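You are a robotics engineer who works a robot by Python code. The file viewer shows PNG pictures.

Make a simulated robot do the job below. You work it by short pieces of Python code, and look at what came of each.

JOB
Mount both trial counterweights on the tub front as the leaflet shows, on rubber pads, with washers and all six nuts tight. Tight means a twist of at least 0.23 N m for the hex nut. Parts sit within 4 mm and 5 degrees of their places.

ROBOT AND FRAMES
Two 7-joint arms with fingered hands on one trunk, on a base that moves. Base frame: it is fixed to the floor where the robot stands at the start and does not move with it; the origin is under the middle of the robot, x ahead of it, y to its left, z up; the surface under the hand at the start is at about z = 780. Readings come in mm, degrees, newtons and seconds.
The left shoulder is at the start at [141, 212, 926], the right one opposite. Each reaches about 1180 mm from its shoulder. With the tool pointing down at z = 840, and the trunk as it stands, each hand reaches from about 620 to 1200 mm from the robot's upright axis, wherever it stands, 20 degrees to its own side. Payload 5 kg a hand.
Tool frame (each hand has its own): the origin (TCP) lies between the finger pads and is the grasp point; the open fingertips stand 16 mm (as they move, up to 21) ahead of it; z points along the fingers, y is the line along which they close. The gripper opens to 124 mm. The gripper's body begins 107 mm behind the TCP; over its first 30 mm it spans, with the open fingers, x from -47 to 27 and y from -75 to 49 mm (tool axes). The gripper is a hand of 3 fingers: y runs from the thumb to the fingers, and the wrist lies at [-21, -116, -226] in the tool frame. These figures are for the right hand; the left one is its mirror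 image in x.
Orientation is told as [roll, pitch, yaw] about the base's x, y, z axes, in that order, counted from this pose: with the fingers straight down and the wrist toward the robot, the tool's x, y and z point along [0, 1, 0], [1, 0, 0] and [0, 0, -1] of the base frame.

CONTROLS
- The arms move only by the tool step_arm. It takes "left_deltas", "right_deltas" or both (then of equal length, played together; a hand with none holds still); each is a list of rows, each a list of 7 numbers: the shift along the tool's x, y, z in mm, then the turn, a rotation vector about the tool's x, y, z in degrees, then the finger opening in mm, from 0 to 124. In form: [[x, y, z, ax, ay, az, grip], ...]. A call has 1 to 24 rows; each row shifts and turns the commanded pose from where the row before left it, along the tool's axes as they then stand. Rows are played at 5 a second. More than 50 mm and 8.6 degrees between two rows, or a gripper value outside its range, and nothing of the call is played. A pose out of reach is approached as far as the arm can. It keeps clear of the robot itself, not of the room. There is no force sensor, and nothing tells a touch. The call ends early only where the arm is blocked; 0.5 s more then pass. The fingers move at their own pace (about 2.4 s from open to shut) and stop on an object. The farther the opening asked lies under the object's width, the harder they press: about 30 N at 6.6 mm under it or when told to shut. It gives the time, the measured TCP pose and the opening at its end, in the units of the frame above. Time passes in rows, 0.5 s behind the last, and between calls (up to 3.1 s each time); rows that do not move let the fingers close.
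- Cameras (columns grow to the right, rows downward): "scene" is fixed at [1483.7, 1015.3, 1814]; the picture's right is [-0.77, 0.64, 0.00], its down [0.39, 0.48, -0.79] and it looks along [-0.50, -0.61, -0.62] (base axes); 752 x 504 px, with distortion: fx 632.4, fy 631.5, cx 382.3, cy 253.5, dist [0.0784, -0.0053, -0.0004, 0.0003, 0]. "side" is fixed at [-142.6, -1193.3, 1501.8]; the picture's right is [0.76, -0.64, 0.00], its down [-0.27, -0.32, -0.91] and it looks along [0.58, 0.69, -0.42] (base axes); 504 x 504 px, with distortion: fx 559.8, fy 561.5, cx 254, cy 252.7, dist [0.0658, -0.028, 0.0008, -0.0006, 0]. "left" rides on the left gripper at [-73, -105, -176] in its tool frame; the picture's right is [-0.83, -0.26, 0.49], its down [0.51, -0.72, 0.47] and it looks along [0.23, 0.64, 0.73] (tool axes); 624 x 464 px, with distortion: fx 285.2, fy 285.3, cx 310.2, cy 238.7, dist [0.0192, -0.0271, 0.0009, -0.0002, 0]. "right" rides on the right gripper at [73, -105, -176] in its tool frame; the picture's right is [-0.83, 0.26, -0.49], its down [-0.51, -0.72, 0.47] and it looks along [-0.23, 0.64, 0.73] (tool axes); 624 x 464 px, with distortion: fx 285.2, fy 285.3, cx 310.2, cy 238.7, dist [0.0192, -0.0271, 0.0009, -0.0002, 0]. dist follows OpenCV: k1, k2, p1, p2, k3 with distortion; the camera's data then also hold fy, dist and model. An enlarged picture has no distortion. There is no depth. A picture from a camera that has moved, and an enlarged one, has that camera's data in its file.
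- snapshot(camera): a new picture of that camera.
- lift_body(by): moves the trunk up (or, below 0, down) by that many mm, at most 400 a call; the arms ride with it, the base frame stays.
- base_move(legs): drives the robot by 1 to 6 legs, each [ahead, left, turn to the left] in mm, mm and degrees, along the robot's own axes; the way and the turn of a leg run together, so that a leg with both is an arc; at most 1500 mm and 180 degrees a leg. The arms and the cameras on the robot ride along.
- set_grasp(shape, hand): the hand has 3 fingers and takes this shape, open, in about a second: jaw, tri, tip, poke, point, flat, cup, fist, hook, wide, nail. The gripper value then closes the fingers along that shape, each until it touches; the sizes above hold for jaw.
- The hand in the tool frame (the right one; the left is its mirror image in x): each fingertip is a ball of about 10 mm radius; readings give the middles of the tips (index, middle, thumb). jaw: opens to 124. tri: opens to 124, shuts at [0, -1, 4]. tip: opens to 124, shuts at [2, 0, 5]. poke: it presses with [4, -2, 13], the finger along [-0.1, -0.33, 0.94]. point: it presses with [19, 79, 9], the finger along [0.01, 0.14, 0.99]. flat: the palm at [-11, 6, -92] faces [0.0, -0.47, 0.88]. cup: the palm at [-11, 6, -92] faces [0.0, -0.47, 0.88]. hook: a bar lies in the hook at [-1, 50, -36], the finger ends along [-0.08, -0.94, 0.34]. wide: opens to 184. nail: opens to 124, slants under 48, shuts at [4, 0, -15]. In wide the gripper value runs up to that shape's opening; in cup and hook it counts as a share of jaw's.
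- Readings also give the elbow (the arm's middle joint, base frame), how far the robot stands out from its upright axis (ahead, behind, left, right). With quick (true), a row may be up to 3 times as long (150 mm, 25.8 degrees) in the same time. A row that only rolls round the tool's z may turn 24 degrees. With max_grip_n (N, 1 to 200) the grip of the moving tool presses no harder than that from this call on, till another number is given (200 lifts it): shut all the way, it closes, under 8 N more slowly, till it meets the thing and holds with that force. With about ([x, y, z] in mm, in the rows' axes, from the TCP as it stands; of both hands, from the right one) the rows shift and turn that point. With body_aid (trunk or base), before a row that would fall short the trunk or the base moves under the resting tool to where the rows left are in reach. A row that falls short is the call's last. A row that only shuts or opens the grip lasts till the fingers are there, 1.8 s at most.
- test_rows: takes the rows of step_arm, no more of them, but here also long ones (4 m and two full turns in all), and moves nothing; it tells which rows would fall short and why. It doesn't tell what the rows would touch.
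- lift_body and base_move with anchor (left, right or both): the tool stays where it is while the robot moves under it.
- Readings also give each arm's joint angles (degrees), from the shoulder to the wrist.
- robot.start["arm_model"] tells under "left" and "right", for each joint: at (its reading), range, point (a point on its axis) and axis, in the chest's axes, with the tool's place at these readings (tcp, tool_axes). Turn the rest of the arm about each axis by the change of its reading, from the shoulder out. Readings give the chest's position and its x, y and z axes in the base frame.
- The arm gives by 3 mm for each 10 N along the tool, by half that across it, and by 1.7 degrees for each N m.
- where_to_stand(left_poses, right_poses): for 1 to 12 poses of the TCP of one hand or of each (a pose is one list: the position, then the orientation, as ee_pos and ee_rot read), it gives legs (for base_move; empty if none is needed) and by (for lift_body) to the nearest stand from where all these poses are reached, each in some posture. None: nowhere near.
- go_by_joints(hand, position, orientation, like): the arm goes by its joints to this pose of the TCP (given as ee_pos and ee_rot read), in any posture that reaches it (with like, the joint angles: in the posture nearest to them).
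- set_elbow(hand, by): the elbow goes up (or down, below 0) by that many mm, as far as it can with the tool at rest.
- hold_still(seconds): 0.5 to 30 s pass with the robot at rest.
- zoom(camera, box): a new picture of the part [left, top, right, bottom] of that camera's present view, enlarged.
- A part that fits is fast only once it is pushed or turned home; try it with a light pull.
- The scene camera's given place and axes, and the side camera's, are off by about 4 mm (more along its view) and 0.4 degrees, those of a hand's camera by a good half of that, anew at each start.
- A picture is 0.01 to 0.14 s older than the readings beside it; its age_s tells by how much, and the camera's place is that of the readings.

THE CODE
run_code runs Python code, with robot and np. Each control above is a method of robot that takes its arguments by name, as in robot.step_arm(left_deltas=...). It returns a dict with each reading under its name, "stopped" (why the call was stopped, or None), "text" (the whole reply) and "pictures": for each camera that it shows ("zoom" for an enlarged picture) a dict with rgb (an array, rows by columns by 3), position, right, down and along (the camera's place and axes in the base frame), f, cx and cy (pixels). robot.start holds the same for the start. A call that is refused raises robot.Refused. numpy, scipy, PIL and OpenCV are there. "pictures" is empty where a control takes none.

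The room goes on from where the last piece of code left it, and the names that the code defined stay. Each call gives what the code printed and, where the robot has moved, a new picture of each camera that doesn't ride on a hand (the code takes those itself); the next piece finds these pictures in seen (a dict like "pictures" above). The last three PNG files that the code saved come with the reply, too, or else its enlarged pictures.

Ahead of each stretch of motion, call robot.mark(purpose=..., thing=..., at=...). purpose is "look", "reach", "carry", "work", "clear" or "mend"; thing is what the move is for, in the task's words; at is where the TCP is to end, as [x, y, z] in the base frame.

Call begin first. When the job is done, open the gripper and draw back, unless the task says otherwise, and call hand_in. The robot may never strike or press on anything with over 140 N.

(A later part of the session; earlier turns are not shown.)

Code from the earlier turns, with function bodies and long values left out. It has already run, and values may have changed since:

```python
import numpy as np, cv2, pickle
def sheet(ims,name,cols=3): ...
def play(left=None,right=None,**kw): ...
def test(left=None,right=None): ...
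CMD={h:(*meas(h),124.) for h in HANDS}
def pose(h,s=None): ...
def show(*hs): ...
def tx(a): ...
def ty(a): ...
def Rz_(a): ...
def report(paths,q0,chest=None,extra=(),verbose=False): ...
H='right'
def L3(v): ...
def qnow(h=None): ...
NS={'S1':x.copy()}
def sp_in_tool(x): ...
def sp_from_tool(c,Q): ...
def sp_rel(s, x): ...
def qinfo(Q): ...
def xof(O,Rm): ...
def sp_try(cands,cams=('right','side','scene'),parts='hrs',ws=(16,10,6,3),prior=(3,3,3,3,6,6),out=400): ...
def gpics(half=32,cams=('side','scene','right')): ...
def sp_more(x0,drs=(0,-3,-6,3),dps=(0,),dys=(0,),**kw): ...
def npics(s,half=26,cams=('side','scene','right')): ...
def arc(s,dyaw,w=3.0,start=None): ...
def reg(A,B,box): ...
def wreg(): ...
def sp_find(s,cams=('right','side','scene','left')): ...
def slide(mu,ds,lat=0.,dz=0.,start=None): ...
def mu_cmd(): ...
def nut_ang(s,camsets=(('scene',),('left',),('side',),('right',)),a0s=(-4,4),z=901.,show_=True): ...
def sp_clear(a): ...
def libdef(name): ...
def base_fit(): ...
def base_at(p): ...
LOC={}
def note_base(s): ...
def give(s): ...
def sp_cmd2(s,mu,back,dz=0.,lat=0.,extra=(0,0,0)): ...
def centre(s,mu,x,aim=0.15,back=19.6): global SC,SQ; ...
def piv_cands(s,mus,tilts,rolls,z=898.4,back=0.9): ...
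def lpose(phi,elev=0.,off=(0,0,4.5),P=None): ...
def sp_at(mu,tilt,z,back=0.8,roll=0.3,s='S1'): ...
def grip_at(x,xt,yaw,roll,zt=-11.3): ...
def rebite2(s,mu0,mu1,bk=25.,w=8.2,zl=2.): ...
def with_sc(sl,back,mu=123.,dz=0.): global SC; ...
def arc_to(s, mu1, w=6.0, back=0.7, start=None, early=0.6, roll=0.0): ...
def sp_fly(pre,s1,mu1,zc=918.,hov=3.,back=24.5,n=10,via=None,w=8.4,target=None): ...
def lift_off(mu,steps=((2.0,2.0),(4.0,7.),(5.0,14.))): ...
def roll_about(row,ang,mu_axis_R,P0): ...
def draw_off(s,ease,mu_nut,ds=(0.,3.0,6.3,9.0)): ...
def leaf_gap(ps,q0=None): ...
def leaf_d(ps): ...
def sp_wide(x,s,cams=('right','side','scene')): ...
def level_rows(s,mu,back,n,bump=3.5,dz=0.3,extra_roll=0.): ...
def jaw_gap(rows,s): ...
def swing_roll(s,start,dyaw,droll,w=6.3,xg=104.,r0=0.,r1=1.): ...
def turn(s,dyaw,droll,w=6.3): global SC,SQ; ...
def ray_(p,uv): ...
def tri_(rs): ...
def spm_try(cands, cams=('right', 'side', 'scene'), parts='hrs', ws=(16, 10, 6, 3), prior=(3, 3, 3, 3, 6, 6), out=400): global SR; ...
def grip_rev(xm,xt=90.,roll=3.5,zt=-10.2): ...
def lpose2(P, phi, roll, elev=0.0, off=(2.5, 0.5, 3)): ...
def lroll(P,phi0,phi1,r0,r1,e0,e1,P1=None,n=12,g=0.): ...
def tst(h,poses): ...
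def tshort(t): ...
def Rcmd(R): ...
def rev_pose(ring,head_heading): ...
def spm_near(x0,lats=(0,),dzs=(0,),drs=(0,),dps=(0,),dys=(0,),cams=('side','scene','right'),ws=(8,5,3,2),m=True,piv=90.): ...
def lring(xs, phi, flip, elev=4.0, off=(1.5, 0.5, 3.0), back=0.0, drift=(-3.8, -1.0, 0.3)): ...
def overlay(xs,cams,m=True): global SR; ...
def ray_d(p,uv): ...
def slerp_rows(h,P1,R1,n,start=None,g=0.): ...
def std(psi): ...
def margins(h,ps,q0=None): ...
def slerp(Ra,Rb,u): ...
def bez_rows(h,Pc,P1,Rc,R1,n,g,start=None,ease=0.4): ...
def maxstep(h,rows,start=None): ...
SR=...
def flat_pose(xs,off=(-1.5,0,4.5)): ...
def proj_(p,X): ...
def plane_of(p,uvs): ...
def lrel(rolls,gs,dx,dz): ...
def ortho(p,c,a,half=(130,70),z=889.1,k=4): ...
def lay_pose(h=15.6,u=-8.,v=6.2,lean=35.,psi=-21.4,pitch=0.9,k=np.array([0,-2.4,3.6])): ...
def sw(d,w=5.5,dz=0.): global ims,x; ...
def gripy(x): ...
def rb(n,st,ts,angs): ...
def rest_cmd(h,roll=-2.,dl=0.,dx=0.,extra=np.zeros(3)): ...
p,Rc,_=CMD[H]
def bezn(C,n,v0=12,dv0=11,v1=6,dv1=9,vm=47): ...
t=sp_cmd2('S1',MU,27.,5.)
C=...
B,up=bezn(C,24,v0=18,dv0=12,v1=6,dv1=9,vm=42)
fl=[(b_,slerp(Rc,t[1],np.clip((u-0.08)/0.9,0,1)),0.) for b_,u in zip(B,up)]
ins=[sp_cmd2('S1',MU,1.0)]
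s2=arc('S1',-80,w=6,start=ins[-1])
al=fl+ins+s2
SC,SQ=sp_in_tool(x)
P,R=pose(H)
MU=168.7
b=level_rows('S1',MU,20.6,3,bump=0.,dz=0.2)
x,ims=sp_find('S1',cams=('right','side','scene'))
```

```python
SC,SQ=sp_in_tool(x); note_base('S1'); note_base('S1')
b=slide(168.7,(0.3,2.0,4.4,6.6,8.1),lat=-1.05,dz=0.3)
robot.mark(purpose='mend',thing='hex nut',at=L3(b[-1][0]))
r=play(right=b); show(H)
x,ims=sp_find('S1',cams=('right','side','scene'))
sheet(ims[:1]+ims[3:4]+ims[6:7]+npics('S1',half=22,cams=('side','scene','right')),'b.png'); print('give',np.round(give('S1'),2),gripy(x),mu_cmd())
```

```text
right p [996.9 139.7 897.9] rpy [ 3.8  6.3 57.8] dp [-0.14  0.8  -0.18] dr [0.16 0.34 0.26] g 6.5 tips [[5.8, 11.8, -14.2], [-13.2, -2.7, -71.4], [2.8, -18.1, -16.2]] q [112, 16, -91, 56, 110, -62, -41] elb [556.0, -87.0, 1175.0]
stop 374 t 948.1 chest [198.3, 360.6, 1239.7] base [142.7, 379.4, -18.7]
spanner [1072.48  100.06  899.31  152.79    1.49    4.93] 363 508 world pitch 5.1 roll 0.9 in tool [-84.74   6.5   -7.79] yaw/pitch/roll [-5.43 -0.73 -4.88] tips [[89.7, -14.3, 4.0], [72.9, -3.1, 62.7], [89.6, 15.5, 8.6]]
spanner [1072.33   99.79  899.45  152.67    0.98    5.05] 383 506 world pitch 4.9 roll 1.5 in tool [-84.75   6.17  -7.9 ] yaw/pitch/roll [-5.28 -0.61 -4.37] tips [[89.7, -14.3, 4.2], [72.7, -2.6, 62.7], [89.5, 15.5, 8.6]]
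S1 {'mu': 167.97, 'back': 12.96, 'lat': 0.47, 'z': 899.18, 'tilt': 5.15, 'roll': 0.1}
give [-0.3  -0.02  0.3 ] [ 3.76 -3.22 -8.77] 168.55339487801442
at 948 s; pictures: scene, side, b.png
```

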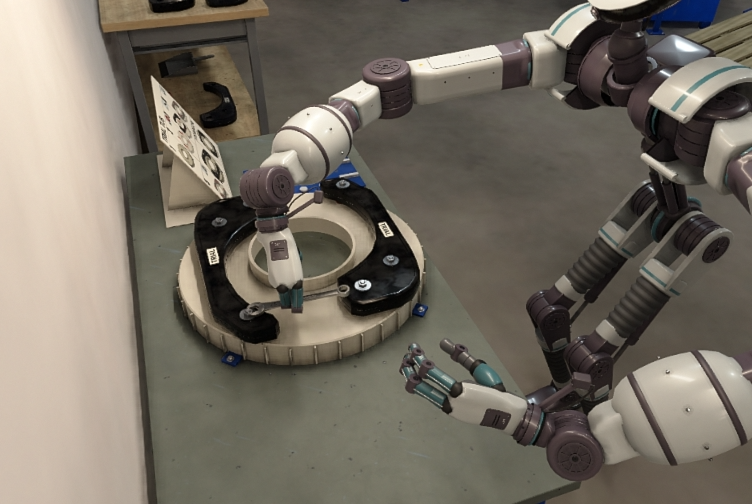

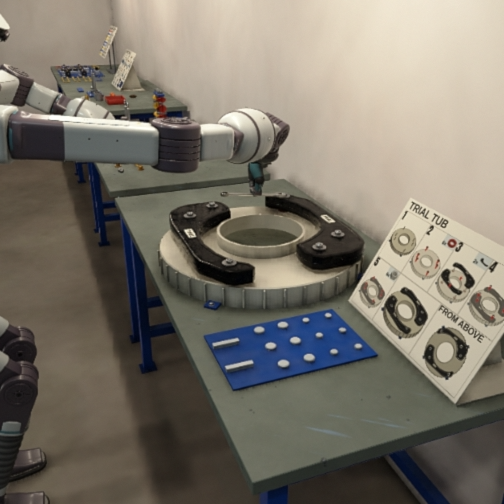

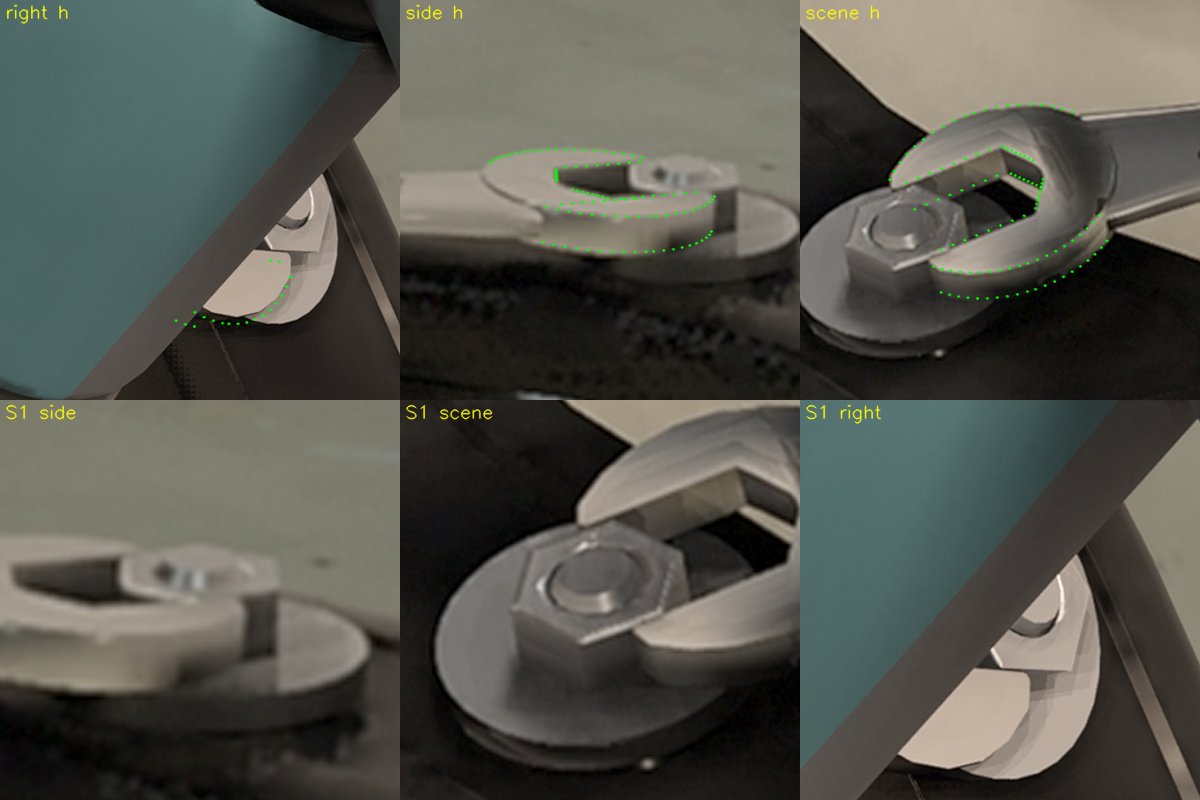

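```python
SC,SQ=sp_in_tool(x); note_base('S1')
b=slide(168.4,(2.5,6.0,9.5,11.7),lat=-0.1,dz=-0.6)
b+=arc('S1',-12,w=5.0,start=b[-1])
print(tshort(test(right=b)))
robot.mark(purpose='mend',thing='hex nut',at=L3(b[-1][0]))
r=play(right=b,max_grip_n=13); show(H)
x,ims=sp_find('S1',cams=('right','side','scene')); rl=sp_rel('S1',x)
print('give',np.round(give('S1'),2),'mu cmd %.2f lag %.2f'%(mu_cmd(),(rl['mu']-mu_cmd()+180)%360-180),gripy(x))
sheet(ims[:1]+ims[3:4]+ims[6:7]+gpics(),'b.png')
```

```text
OK
right p [1018.8  152.4  897.3] rpy [ 3.6  6.1 45.4] dp [ 0.22  0.13 -0.08] dr [ 0.21  0.1  -0.12] g 6.6 tips [[5.8, 11.8, -14.2], [-13.2, -2.7, -71.4], [2.8, -18.1, -16.2]] q [113, 14, -94, 56, 106, -56, -27] elb [563.0, -79.0, 1186.0]
stop 375 t 950.2 chest [197.5, 359.3, 1238.5] base [142.7, 379.4, -18.7]
spanner [1084.81   98.36  898.36  140.87    2.42    4.85] 406 504 world pitch 5.3 roll 1.2 in tool [-84.69   7.68  -7.23] yaw/pitch/roll [-5.91 -1.07 -4.42] tips [[89.7, -13.8, 4.2], [73.4, -2.0, 62.8], [89.8, 16.0, 8.6]]
spanner [1084.81   98.34  898.26  140.86    2.55    4.81] 417 503 world pitch 5.3 roll 1.1 in tool [-84.71   7.68  -7.13] yaw/pitch/roll [-5.91 -1.12 -4.54] tips [[89.7, -13.8, 4.2], [73.4, -2.2, 62.9], [89.9, 16.0, 8.7]]
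S1 {'mu': 156.18, 'back': 0.55, 'lat': -0.0, 'z': 897.98, 'tilt': 5.43, 'roll': -0.39}
give [ 0.07 -0.72  0.41] mu cmd 155.70 lag 0.48 [ 3.68 -2.68 -8.77]
at 950 s; pictures: scene, side, b.png
```

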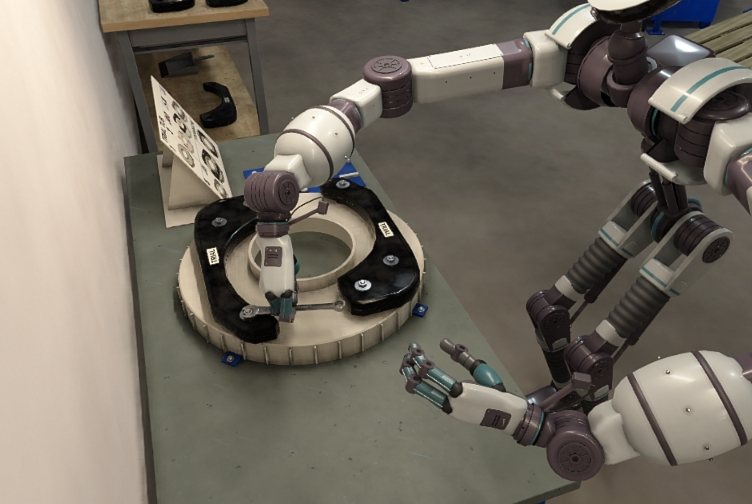

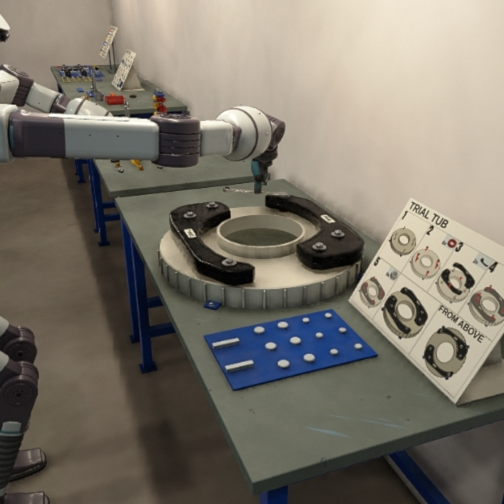

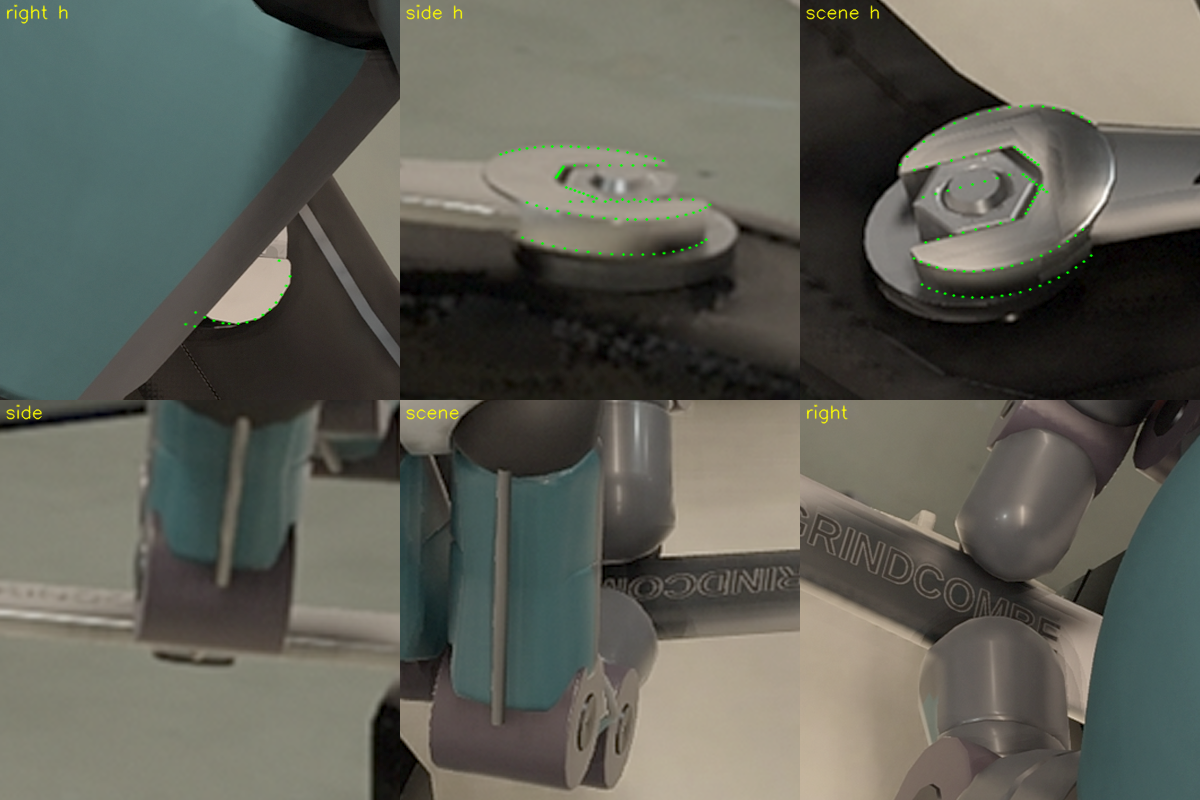

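```python
def swn(s,d,w=5.5,dz=0.,**kw):
    global x,ims
    b=arc(s,d,w=w)
    if dz: b=[(q[0]+np.array([0,0,dz*(i+1)/len(b)]),q[1],q[2]) for i,q in enumerate(b)]
    tt=test(right=b)
    if not tt.startswith('every'): print(tt[:300]); return
    robot.mark(purpose='mend',thing='hex nut',at=L3(b[-1][0]))
    play(right=b,**kw); show(H); m0=mu_cmd()
    c=[sp_at(m0+dm,5.0,898.3,back=b_,roll=r_,s=s) for dm in (0.5,2,3.5) for b_ in (0.7,2.2) for r_ in (-1.5,1.5)]
    x,ims=sp_try(c,cams=('right','side','scene'),ws=(7,5,3,2),prior=(2,2,1,2,2,2)); rl=sp_rel(s,x); print({k:float(v) for k,v in rl.items()})
    print('give',np.round(give(s),2),'mu cmd %.2f lag %.2f'%(m0,(rl['mu']-m0+180)%360-180),gripy(x))
    sheet(ims[:1]+ims[3:4]+ims[6:7]+gpics(),'b.png')
swn('S1',-44,dz=0.3)
```

```text
right p [1076.9  185.4  897.5] rpy [3.8 6.2 1.6] dp [ 0.31  0.47 -0.2 ] dr [0.4  0.03 0.08] g 6.5 tips [[5.8, 11.8, -14.2], [-13.2, -2.7, -71.4], [2.8, -18.1, -16.2]] q [119, 7, -108, 56, 87, -48, 35] elb [591.0, -24.0, 1230.0]
stop 376 t 952.3 chest [197.3, 360.5, 1239.5] base [142.7, 379.4, -18.7]
spanner [1086.79  100.5   898.15   96.72    5.26    2.16] 321 407 world pitch 5.5 roll 1.5 in tool [-84.89   7.34  -7.08] yaw/pitch/roll [-5.55 -1.1  -4.2 ] tips [[90.0, -13.6, 4.4], [73.5, -1.7, 63.0], [89.9, 16.2, 8.6]]
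{'mu': 112.02, 'back': 0.9, 'lat': -0.15, 'z': 897.85, 'tilt': 5.68, 'roll': 0.03}
give [-0.67 -0.43  0.45] mu cmd 111.70 lag 0.32 [ 3.56 -2.46 -8.7 ]
at 952 s; pictures: scene, side, b.png
```

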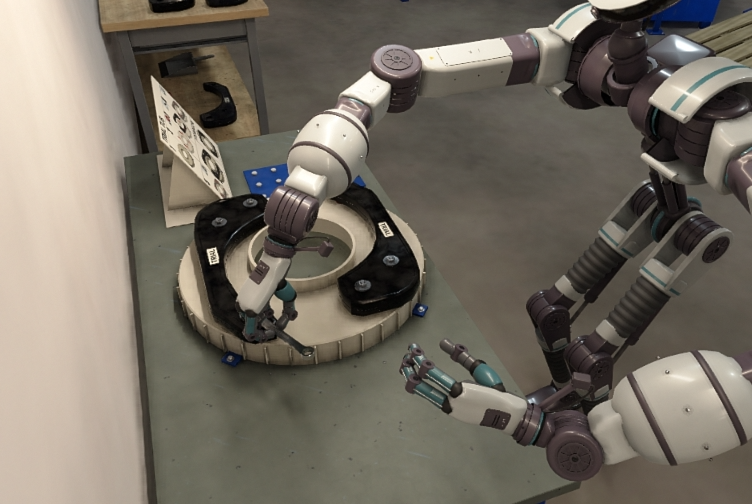

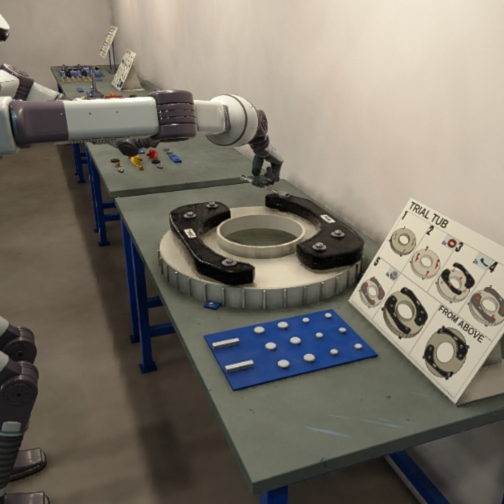

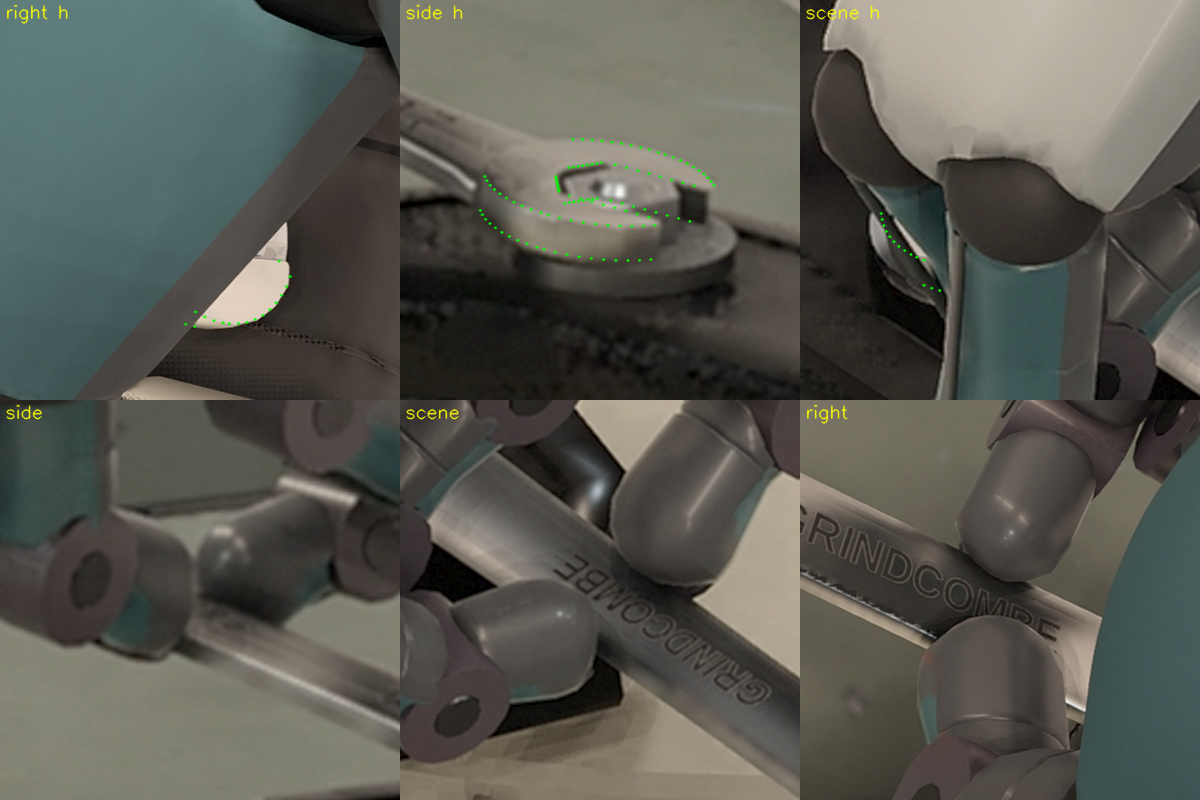

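```python
for d in (-25,-45,-55,-62):
    print(d,tshort(test(right=arc('S1',d,w=6))))
swn('S1',-25)
```

```text
-25 OK
-45 OK
-55 row 10, 11 (row 10: the arm is stretched; short by 5.0 mm and 2.0 degrees; the last pose i
-62 row 10, 11, 12 (row 10: the arm is stretched; short by 9.0 mm and 5.0 degrees; the last po
right p [1114.   182.   895.7] rpy [  3.6   6.5 -23.3] dp [-0.92  0.45 -2.04] dr [0.32 0.2  0.16] g 6.4 tips [[5.8, 11.8, -14.2], [-13.2, -2.7, -71.4], [2.8, -18.1, -16.2]] q [119, -1, -112, 44, 82, -55, 60] elb [608.0, 41.0, 1232.0]
stop 377 t 953.8 chest [196.7, 360.7, 1243.7] base [142.7, 379.4, -18.7]
spanner [1088.2   100.74  898.09   72.7     5.17    0.23] 255 335 world pitch 4.9 roll 1.8 in tool [-84.42   8.1   -8.69] yaw/pitch/roll [-6.42 -0.55 -4.24] tips [[89.3, -14.1, 3.6], [72.6, -1.9, 62.0], [89.7, 15.7, 7.9]]
{'mu': 87.98, 'back': 0.96, 'lat': 0.06, 'z': 897.82, 'tilt': 5.15, 'roll': 0.41}
give [ 0.36 -0.6  -1.32] mu cmd 86.70 lag 1.28 [ 3.88 -3.04 -9.46]
at 954 s; pictures: scene, side, b.png
```

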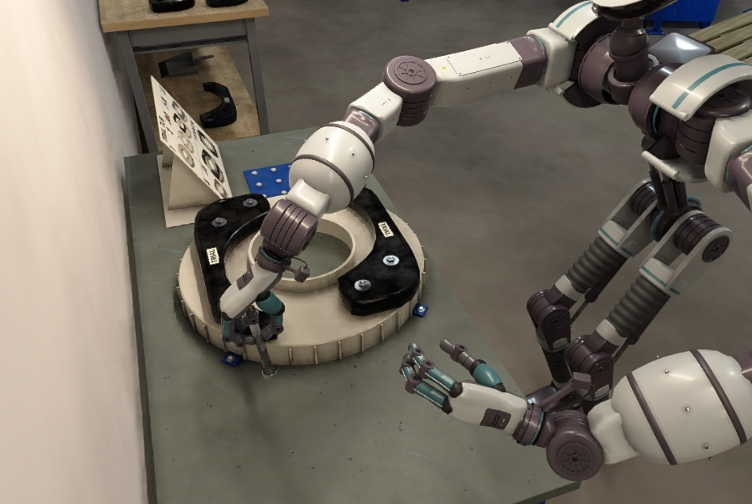

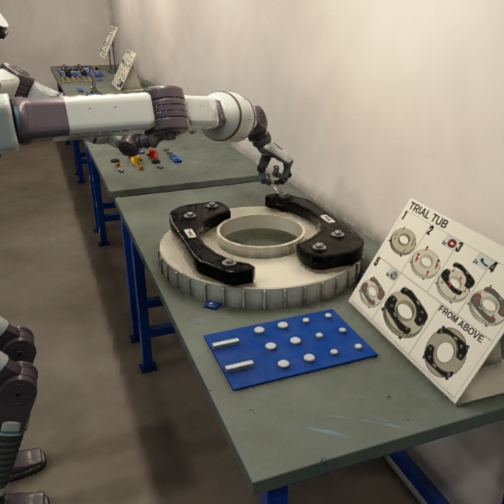

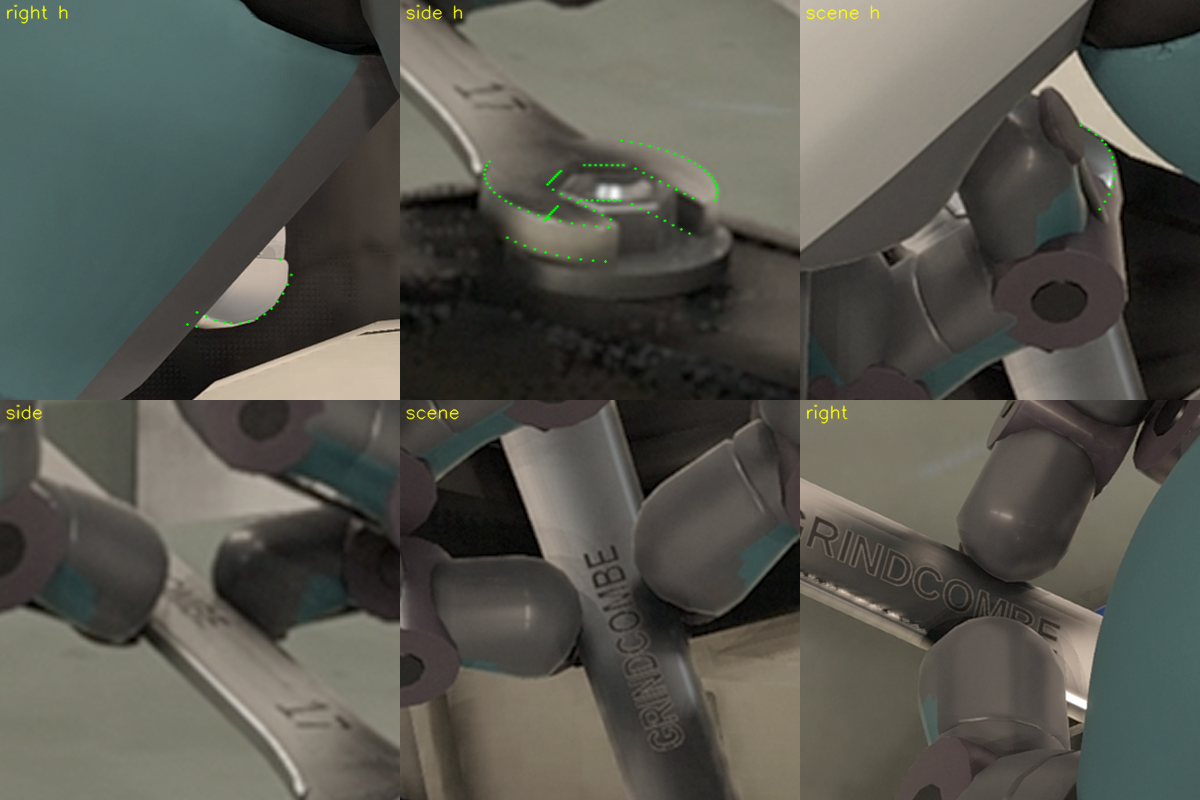

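```python
print(margins(H,arc('S1',-20,w=5)))
swn('S1',-20,w=4.5,dz=0.6,max_grip_n=14)
```

```text
(np.float64(11.934863299173239), 2, np.float64(5.250641115757514), np.float64(1.55455728744747e-07), array([ 115.6 ,  -11.07, -112.96,   24.5 ,   82.2 ,  -62.35,   69.41]))
right p [1142.   168.4  897.2] rpy [  3.8   6.3 -43.3] dp [-0.31  1.23 -1.12] dr [ 0.37 -0.17  0.18] g 6.1 tips [[5.8, 11.8, -14.2], [-13.2, -2.7, -71.4], [2.8, -18.1, -16.2]] q [114, -10, -100, 26, 69, -66, 69] elb [618.0, 115.0, 1183.0]
stop 378 t 955.5 chest [197.1, 359.5, 1238.8] base [142.7, 379.3, -18.7]
spanner [1089.8   100.7   898.17   52.58    5.22   -2.29] 259 348 world pitch 5.5 roll 1.3 in tool [-84.76   8.26  -7.51] yaw/pitch/roll [-6.32 -1.09 -4.41] tips [[89.7, -13.8, 3.9], [73.5, -2.0, 62.6], [90.1, 16.0, 8.3]]
{'mu': 67.88, 'back': 1.31, 'lat': -0.08, 'z': 897.87, 'tilt': 5.69, 'roll': -0.16}
give [ 0.1   0.21 -0.35] mu cmd 66.70 lag 1.18 [ 3.55 -2.72 -9.1 ]
at 955 s; pictures: scene, side, b.png
```

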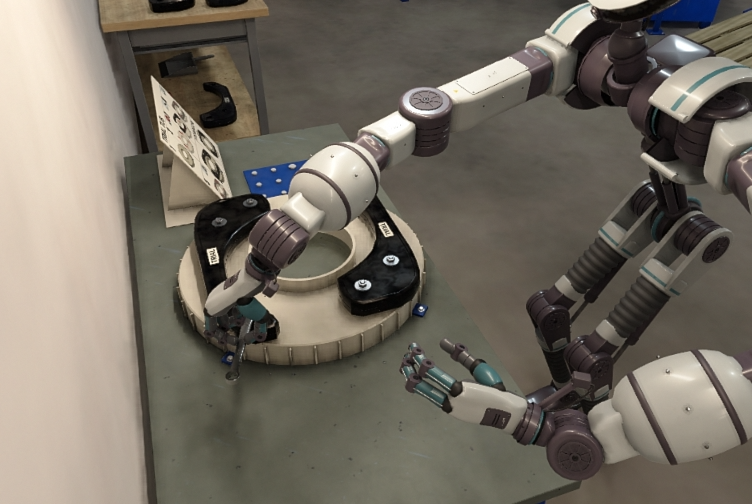

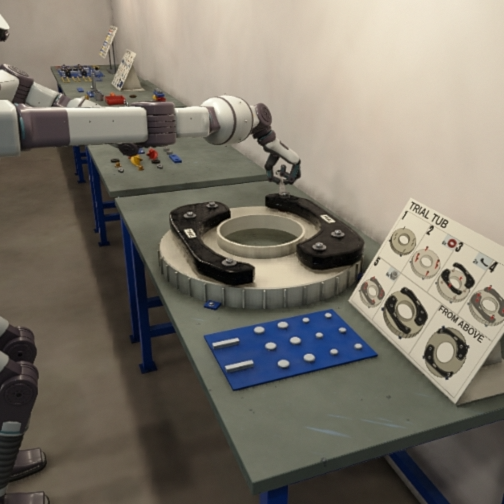

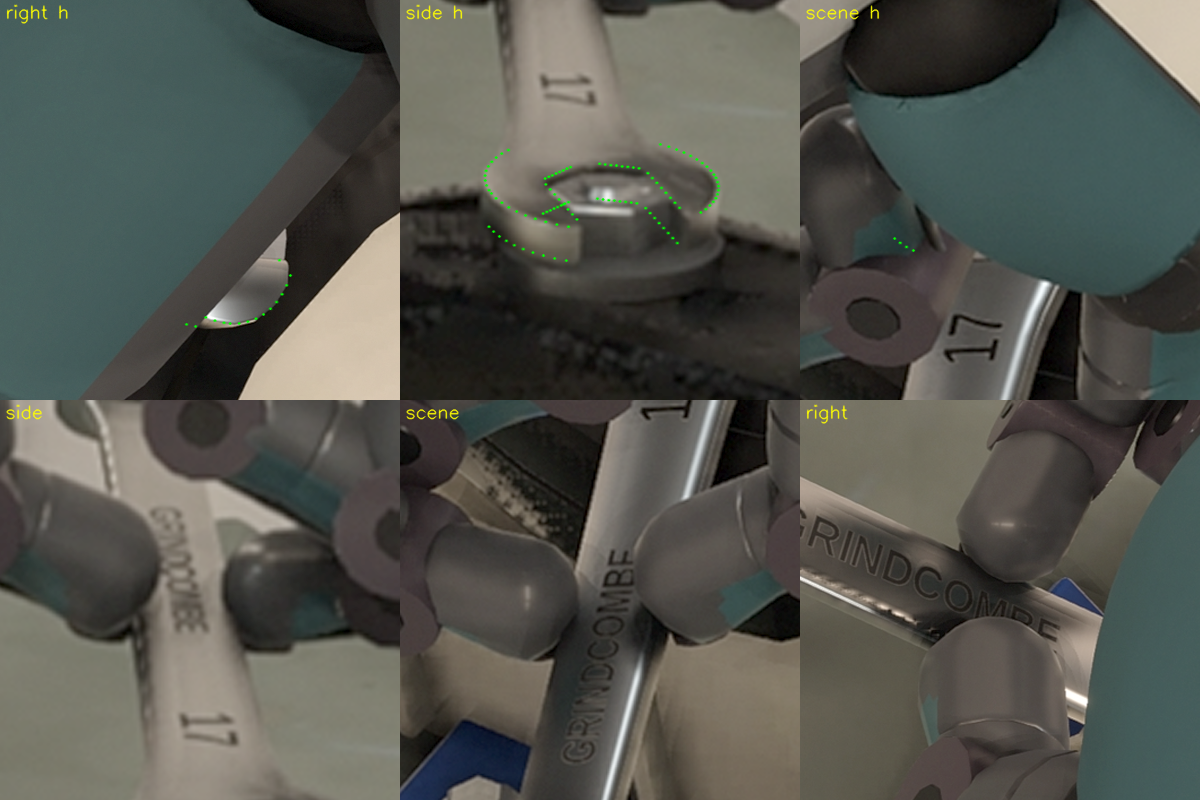

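```python
SC,SQ=sp_in_tool(x); print(mu_cmd())
a=arc('S1',1.2,w=3.0)[-1:]
b=arc('S1',0.7,w=3.0)[-1:]+slide(69.3,(-1.0,-4.5,-9,-13.5,-18,-22),start=a[-1])
tt=test(right=b); print(tshort(tt),margins(H,b))
if tt.startswith('every'):
    robot.mark(purpose='mend',thing='hex nut',at=L3(b[-1][0])); play(right=b,max_grip_n=12); show(H)
    x,ims=sp_find('S1',cams=('right','side','scene')); print('give',np.round(give('S1'),2),gripy(x))
    NS['S1'][3]=39.8; o=nut_ang('S1',camsets=(('right',),('side',)),a0s=(-5,5))
    sheet(ims[:1]+ims[3:4]+o[:2]+gpics(cams=('scene','right')),'b.png')
```

```text
67.69732848098633
OK (np.float64(8.159785054513206), 2, np.float64(2.4530440734688597), np.float64(1.6894290501681528e-07), array([112.82, -14.84, -99.  ,  17.51,  69.77, -64.6 ,  64.62]))
right p [1148.   189.6  896.6] rpy [  3.4   6.3 -42.3] dp [-0.54  0.71 -1.74] dr [0.05 0.09 0.  ] g 6.1 tips [[5.8, 11.8, -14.2], [-13.2, -2.7, -71.4], [4.7, -18.0, -15.8]] q [113, -15, -98, 17, 69, -65, 64] elb [625.0, 157.0, 1187.0]
stop 379 t 957.3 chest [195.8, 358.9, 1239.7] base [142.7, 379.3, -18.7]
spanner [1093.47  124.04  894.75   49.99    7.91   -1.92] 136 244 world pitch 7.3 roll 3.6 in tool [-85.16   3.92  -3.62] yaw/pitch/roll [-2.81 -3.63 -2.37] tips [[90.9, -12.5, 4.3], [76.3, 0.3, 63.1], [91.4, 17.2, 7.2]]
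spanner [1093.29  124.33  893.65   49.87   11.57    1.64] 182 277 world pitch 7.8 roll 8.7 in tool [-85.13   3.72  -2.48] yaw/pitch/roll [-2.39 -4.16  2.73] tips [[91.1, -11.6, 5.7], [76.9, 6.2, 63.3], [91.4, 18.2, 5.9]]
S1 {'mu': 64.62, 'back': 24.18, 'lat': 7.14, 'z': 893.15, 'tilt': 9.79, 'roll': 6.32}
give [-0.07 -0.33 -0.94] [ 3.5  -1.18 -8.98]
(('right',), [1088.23, 97.18, 900.97, 42.11, 0.01, -0.01], array([-108.05,   17.35,  -12.73]))
(('right',), [1088.38, 97.32, 900.95, 43.81, 0.04, -0.0], array([-107.85,   17.36,  -12.69]))
(('side',), [1088.05, 96.41, 900.04, 34.91, 0.0, 0.01], array([-108.8 ,   17.84,  -11.88]))
(('side',), [1088.03, 96.48, 900.06, 36.2, -0.0, 0.0], array([-108.76,   17.77,  -11.9 ]))
at 957 s; pictures: scene, side, b.png
```

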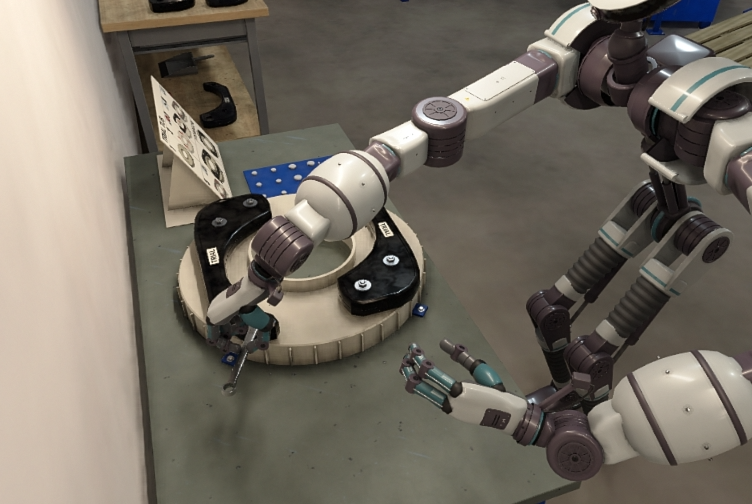

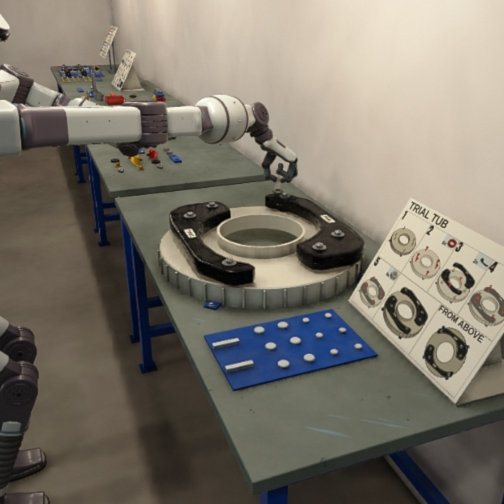

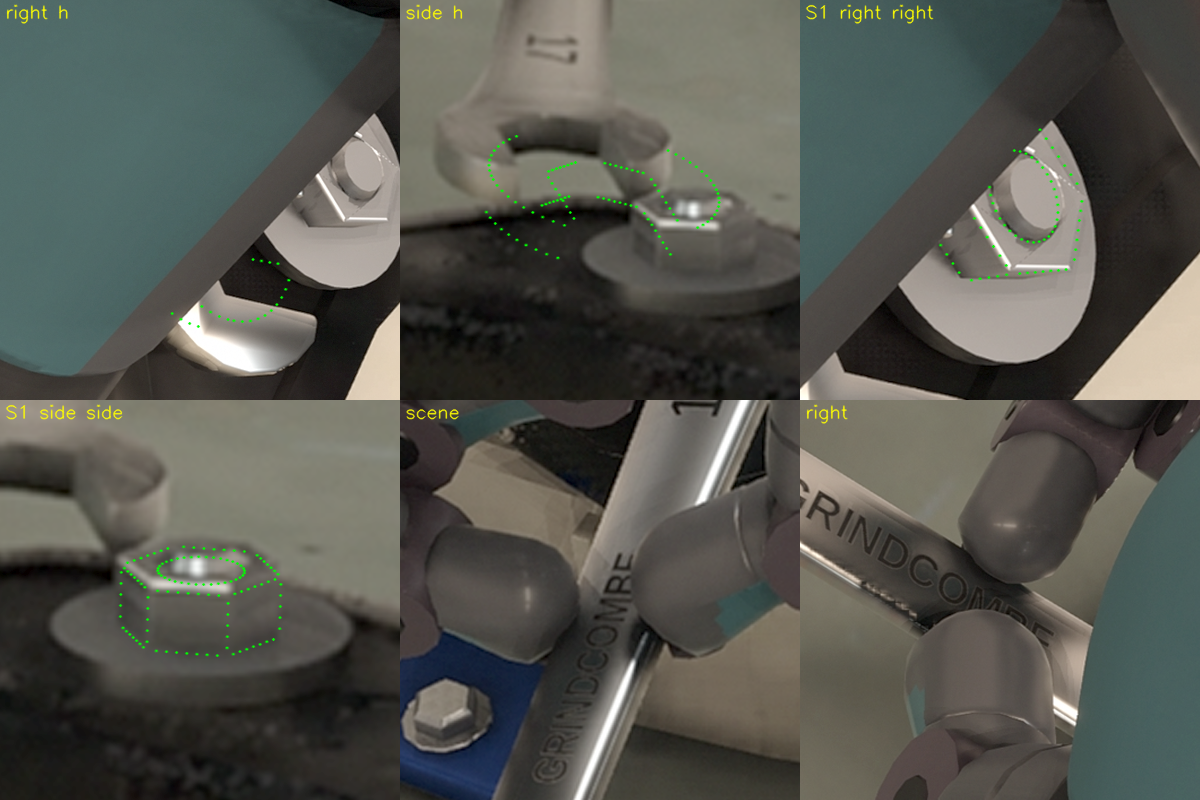

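```python
def sp_any(x0,cams=('right','side','scene'),dxs=(0,-4),dys=(0,-4,-8,4),dps=(0,3),drs=(0,-10,-20)):
    Rm=SR(x0); c=[]
    for dx in dxs:
        for dy in dys:
            for dp in dps:
                for dr in drs:
                    piv=np.array(x0[:3])+Rm[:,0]*90; Rq=Rm@Rz_(dy)@ty(dp)@tx(dr); c.append(xof(piv-Rq[:,0]*(90-dx),Rq))
    x,ims=sp_try(c,cams=cams,ws=(14,9,5,3))
    return sp_more(x,drs=(0,-3,3),dps=(0,1,-1),dys=(0,1,-1),ws=(6,4,2.5),cams=cams)
x,ims=sp_any(sp_from_tool(SC,SQ),dys=(-5,-9,-13),dps=(0,4))
print(sp_rel('S1',x),gripy(x)); sheet(ims,'b.png')
```

```text
spanner [1088.16  129.83  901.75   45.51    3.84    0.09] 298 389 world pitch 2.7 roll 2.8 in tool [-84.08  -4.62  -9.66] yaw/pitch/roll [ 1.96  0.48 -3.65] tips [[90.4, -13.6, 4.4], [70.4, -3.5, 62.2], [88.2, 15.9, 7.9]]
spanner [1088.15  129.81  901.68   45.52    3.76   -0.04] 310 386 world pitch 2.7 roll 2.6 in tool [-84.11  -4.61  -9.59] yaw/pitch/roll [ 1.95  0.45 -3.8 ] tips [[90.4, -13.7, 4.4], [70.4, -3.6, 62.3], [88.3, 15.9, 8.0]]
{'mu': np.float64(60.77), 'back': np.float64(25.89), 'lat': np.float64(16.11), 'z': np.float64(901.51), 'tilt': np.float64(3.3), 'roll': np.float64(1.8)} [ 4.88 -2.78 -8.82]
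at 957 s; pictures: b.png
```

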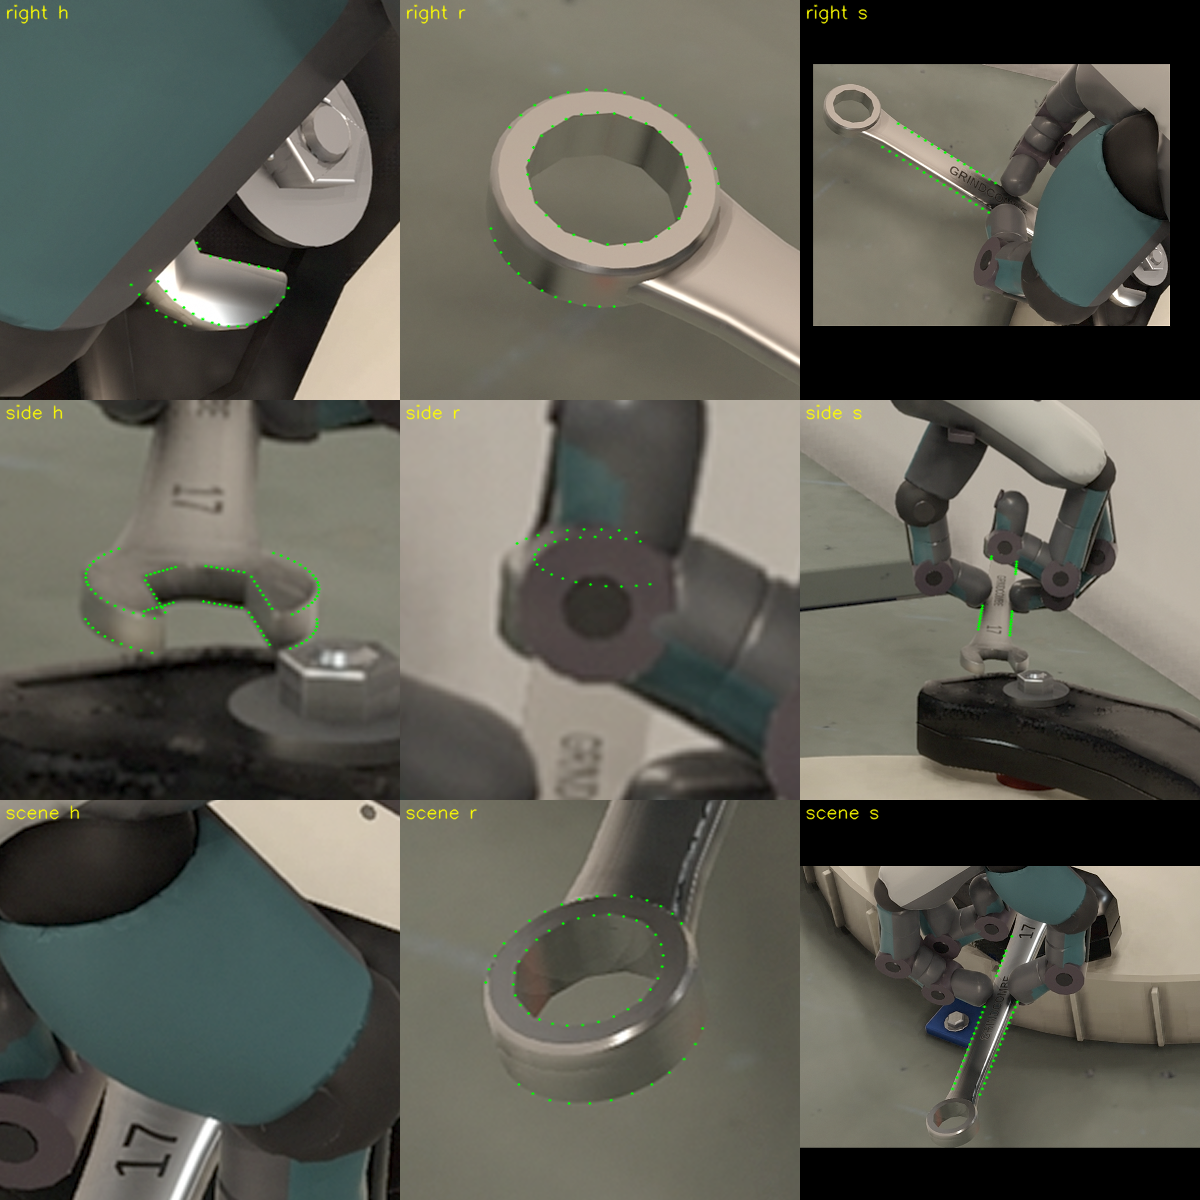

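```python
SC,SQ=sp_in_tool(x); MU=190.5
c_,Q_=SC,SQ; k_=np.array([89,1.2,0]); T_=c_+Q_@k_; SQm=Q_@Rz_(2.5); SCm=T_-SQm@k_   # expect part of the yaw to creep back
SC,SQ=SCm,SQm; print(qinfo(SQ))
t=sp_cmd2('S1',MU,29.,6.); p,Rc,_=CMD[H]; cN=np.r_[NS['S1'][:2],0]
m0=mu_cmd(); D=MU-m0; pb=cN+Rz_(-D)@(t[0]-cN); Rb=Rz_(-D)@t[1]
n=19; kv=np.minimum.reduce([np.full(n,1.),0.3+0.35*np.arange(n),0.25+0.3*np.arange(n)[::-1]]); up=np.cumsum(kv)/kv.sum()
fl=[]
for i,u in enumerate(up):
    v=min(1,u*2.0); q=p+(pb-p)*v; q[2]=p[2]+(pb[2]-p[2])*min(1,(i+1)/2)+5*np.sin(np.pi*min(1,u*1.0+0.08*(1-u)))
    fl.append((cN+Rz_(D*u)@(q-cN),Rz_(D*u)@slerp(Rc,Rb,v),0.))
print(maxstep(H,fl),jaw_gap(fl,'S1'),sp_clear(fl))
ins=[sp_cmd2('S1',MU,1.0)]; s2=arc('S1',-120,w=8,start=ins[-1]); al=fl+ins+s2
tt=test(right=fl); print(tshort(tt))
print(report({'left':[CMD['left']]*len(al),'right':al},{'left':qnow('left'),'right':qnow('right')}))
```

```text
[-0.55  0.61 -3.8 ]
(np.float64(7.7), np.float64(15.5)) [[5.6, 8.9, 902.1], [5.9, 11.8, 905.0], [6.4, 12.2, 905.4], [7.0, 12.5, 905.7], [7.6, 12.8, 906.0], [8.4, 12.9, 906.1], [9.2, 12.8, 906.0], [10.0, 12.6, 905.8], [10.5, 12.3, 905.5], [10.8, 12.1, 905.3], [10.8, 11.8, 905.0], [10.7, 11.4, 904.6], [10.7, 10.8, 904.0], [10.6, 10.2, 903.4], [10.5, 9.4, 902.6], [10.4, 8.6, 901.8], [10.2, 7.9, 901.1], [10.1, 7.4, 900.6], [10.1, 7.2, 900.4]] [(0, 'S1', 0, 13, 902.9), (1, 'S1', 0, 13, 905.8), (2, 'S1', 0, 13, 906.2), (3, 'S1', 0, 13, 906.5), (4, 'S1', 0, 14, 906.7), (5, 'S1', 0, 14, 906.8), (6, 'S1', 0, 15, 906.7), (7, 'S1', 0, 16, 906.5), (8, 'S1', 0, 16, 906.2), (9, 'S1', 0, 16, 905.9), (10, 'S1', 0, 16, 905.6), (11, 'S1', 0, 16, 905.2), (12, 'S1', 0, 16, 904.7), (13, 'S1', 0, 16, 904.0), (14, 'S1', 0, 16, 903.3), (15, 'S1', 0, 16, 902.5), (16, 'S1', 0, 16,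 901.7), (17, 'S1', 0, 16, 901.3), (18, 'S1', 0, 16, 901.0)]
OK
 | left margin 37 (j3) room 139 dq 0.9 err 0.0 end [108, 77, -110, 92, -125, -49, -75] | right margin 10 (j2) room 153 dq 13.7 err 0.0 end [115, -4, -102, 36, 70, -61, 67] | gap 261
at 957 s; pictures: scene, side
```

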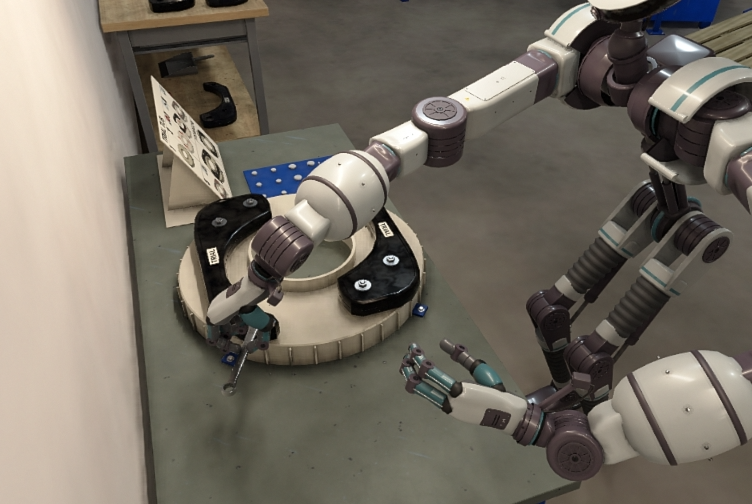

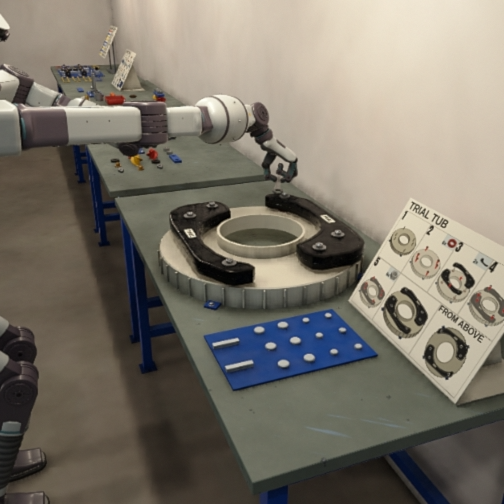

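```python
robot.mark(purpose='mend',thing='hex nut',at=L3(fl[-1][0]))
r=play(right=fl); show(H)
x,ims=sp_any(sp_from_tool(SC,SQ),dxs=(0,),dys=(-3,0,3),dps=(0,2.5),drs=(0,-8))
print(sp_rel('S1',x),np.round(give('S1'),2),gripy(x))
o=nut_ang('S1',camsets=(('right',),('scene',),('side',)),a0s=(-5,5))
sheet(ims[:1]+ims[3:4]+ims[6:7]+o,'b.png')
```

```text
right p [972.2  98.3 902.8] rpy [ 5.4  5.  84.8] dp [-0.22 -0.19 -0.54] dr [ 0.1   0.12 -0.04] g 6.5 tips [[6.2, 12.8, -12.8], [-12.6, -4.0, -64.3], [3.1, -17.6, -15.6]] q [106, 12, -75, 44, 105, -85, -72] elb [566.0, -58.0, 1143.0]
stop 380 t 961.4 chest [197.1, 359.6, 1241.0] base [142.7, 379.4, -18.7]
spanner [1058.24   95.37  907.72  178.33   -3.6     2.81] 409 508 world pitch 2.7 roll 3.7 in tool [-85.11   4.42 -13.39] yaw/pitch/roll [-3.65  3.01 -1.15] tips [[90.5, -14.2, 3.9], [70.1, 2.9, 54.7], [89.2, 16.2, 7.2]]
spanner [1058.24   95.35  907.74  178.31   -3.67    2.82] 412 509 world pitch 2.7 roll 3.8 in tool [-85.11   4.39 -13.41] yaw/pitch/roll [-3.63  3.01 -1.08] tips [[90.5, -14.2, 3.9], [70.1, 2.9, 54.7], [89.2, 16.3, 7.1]]
{'mu': np.float64(-166.48), 'back': np.float64(26.28), 'lat': np.float64(-5.42), 'z': np.float64(907.56), 'tilt': np.float64(3.6), 'roll': np.float64(2.9)} [ 0.69  0.09 -0.19] [ 3.51 -2.43 -8.72]
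(('right',), [1085.74, 95.55, 902.84, 39.96, 0.01, -0.02], array([-112.79,    7.5 ,  -11.37]))
(('right',), [1085.51, 95.45, 903.08, 40.11, 0.02, -0.02], array([-112.56,    7.36,  -11.58]))
(('scene',), [1087.92, 96.89, 900.99, 37.84, 0.01, -0.03], array([-114.99,    9.18,   -9.86]))
(('scene',), [1087.93, 96.89, 900.99, 38.39, 0.0, -0.04], array([-115.01,    9.18,   -9.86]))
(('side',), [1087.84, 96.79, 900.3, 39.16, -0.05, -0.01], array([-114.99,    9.13,   -9.15]))
(('side',), [1087.82, 96.79, 900.34, 39.62, -0.03, -0.01], array([-114.97,    9.13,   -9.19]))
at 961 s; pictures: scene, side, b.png
```

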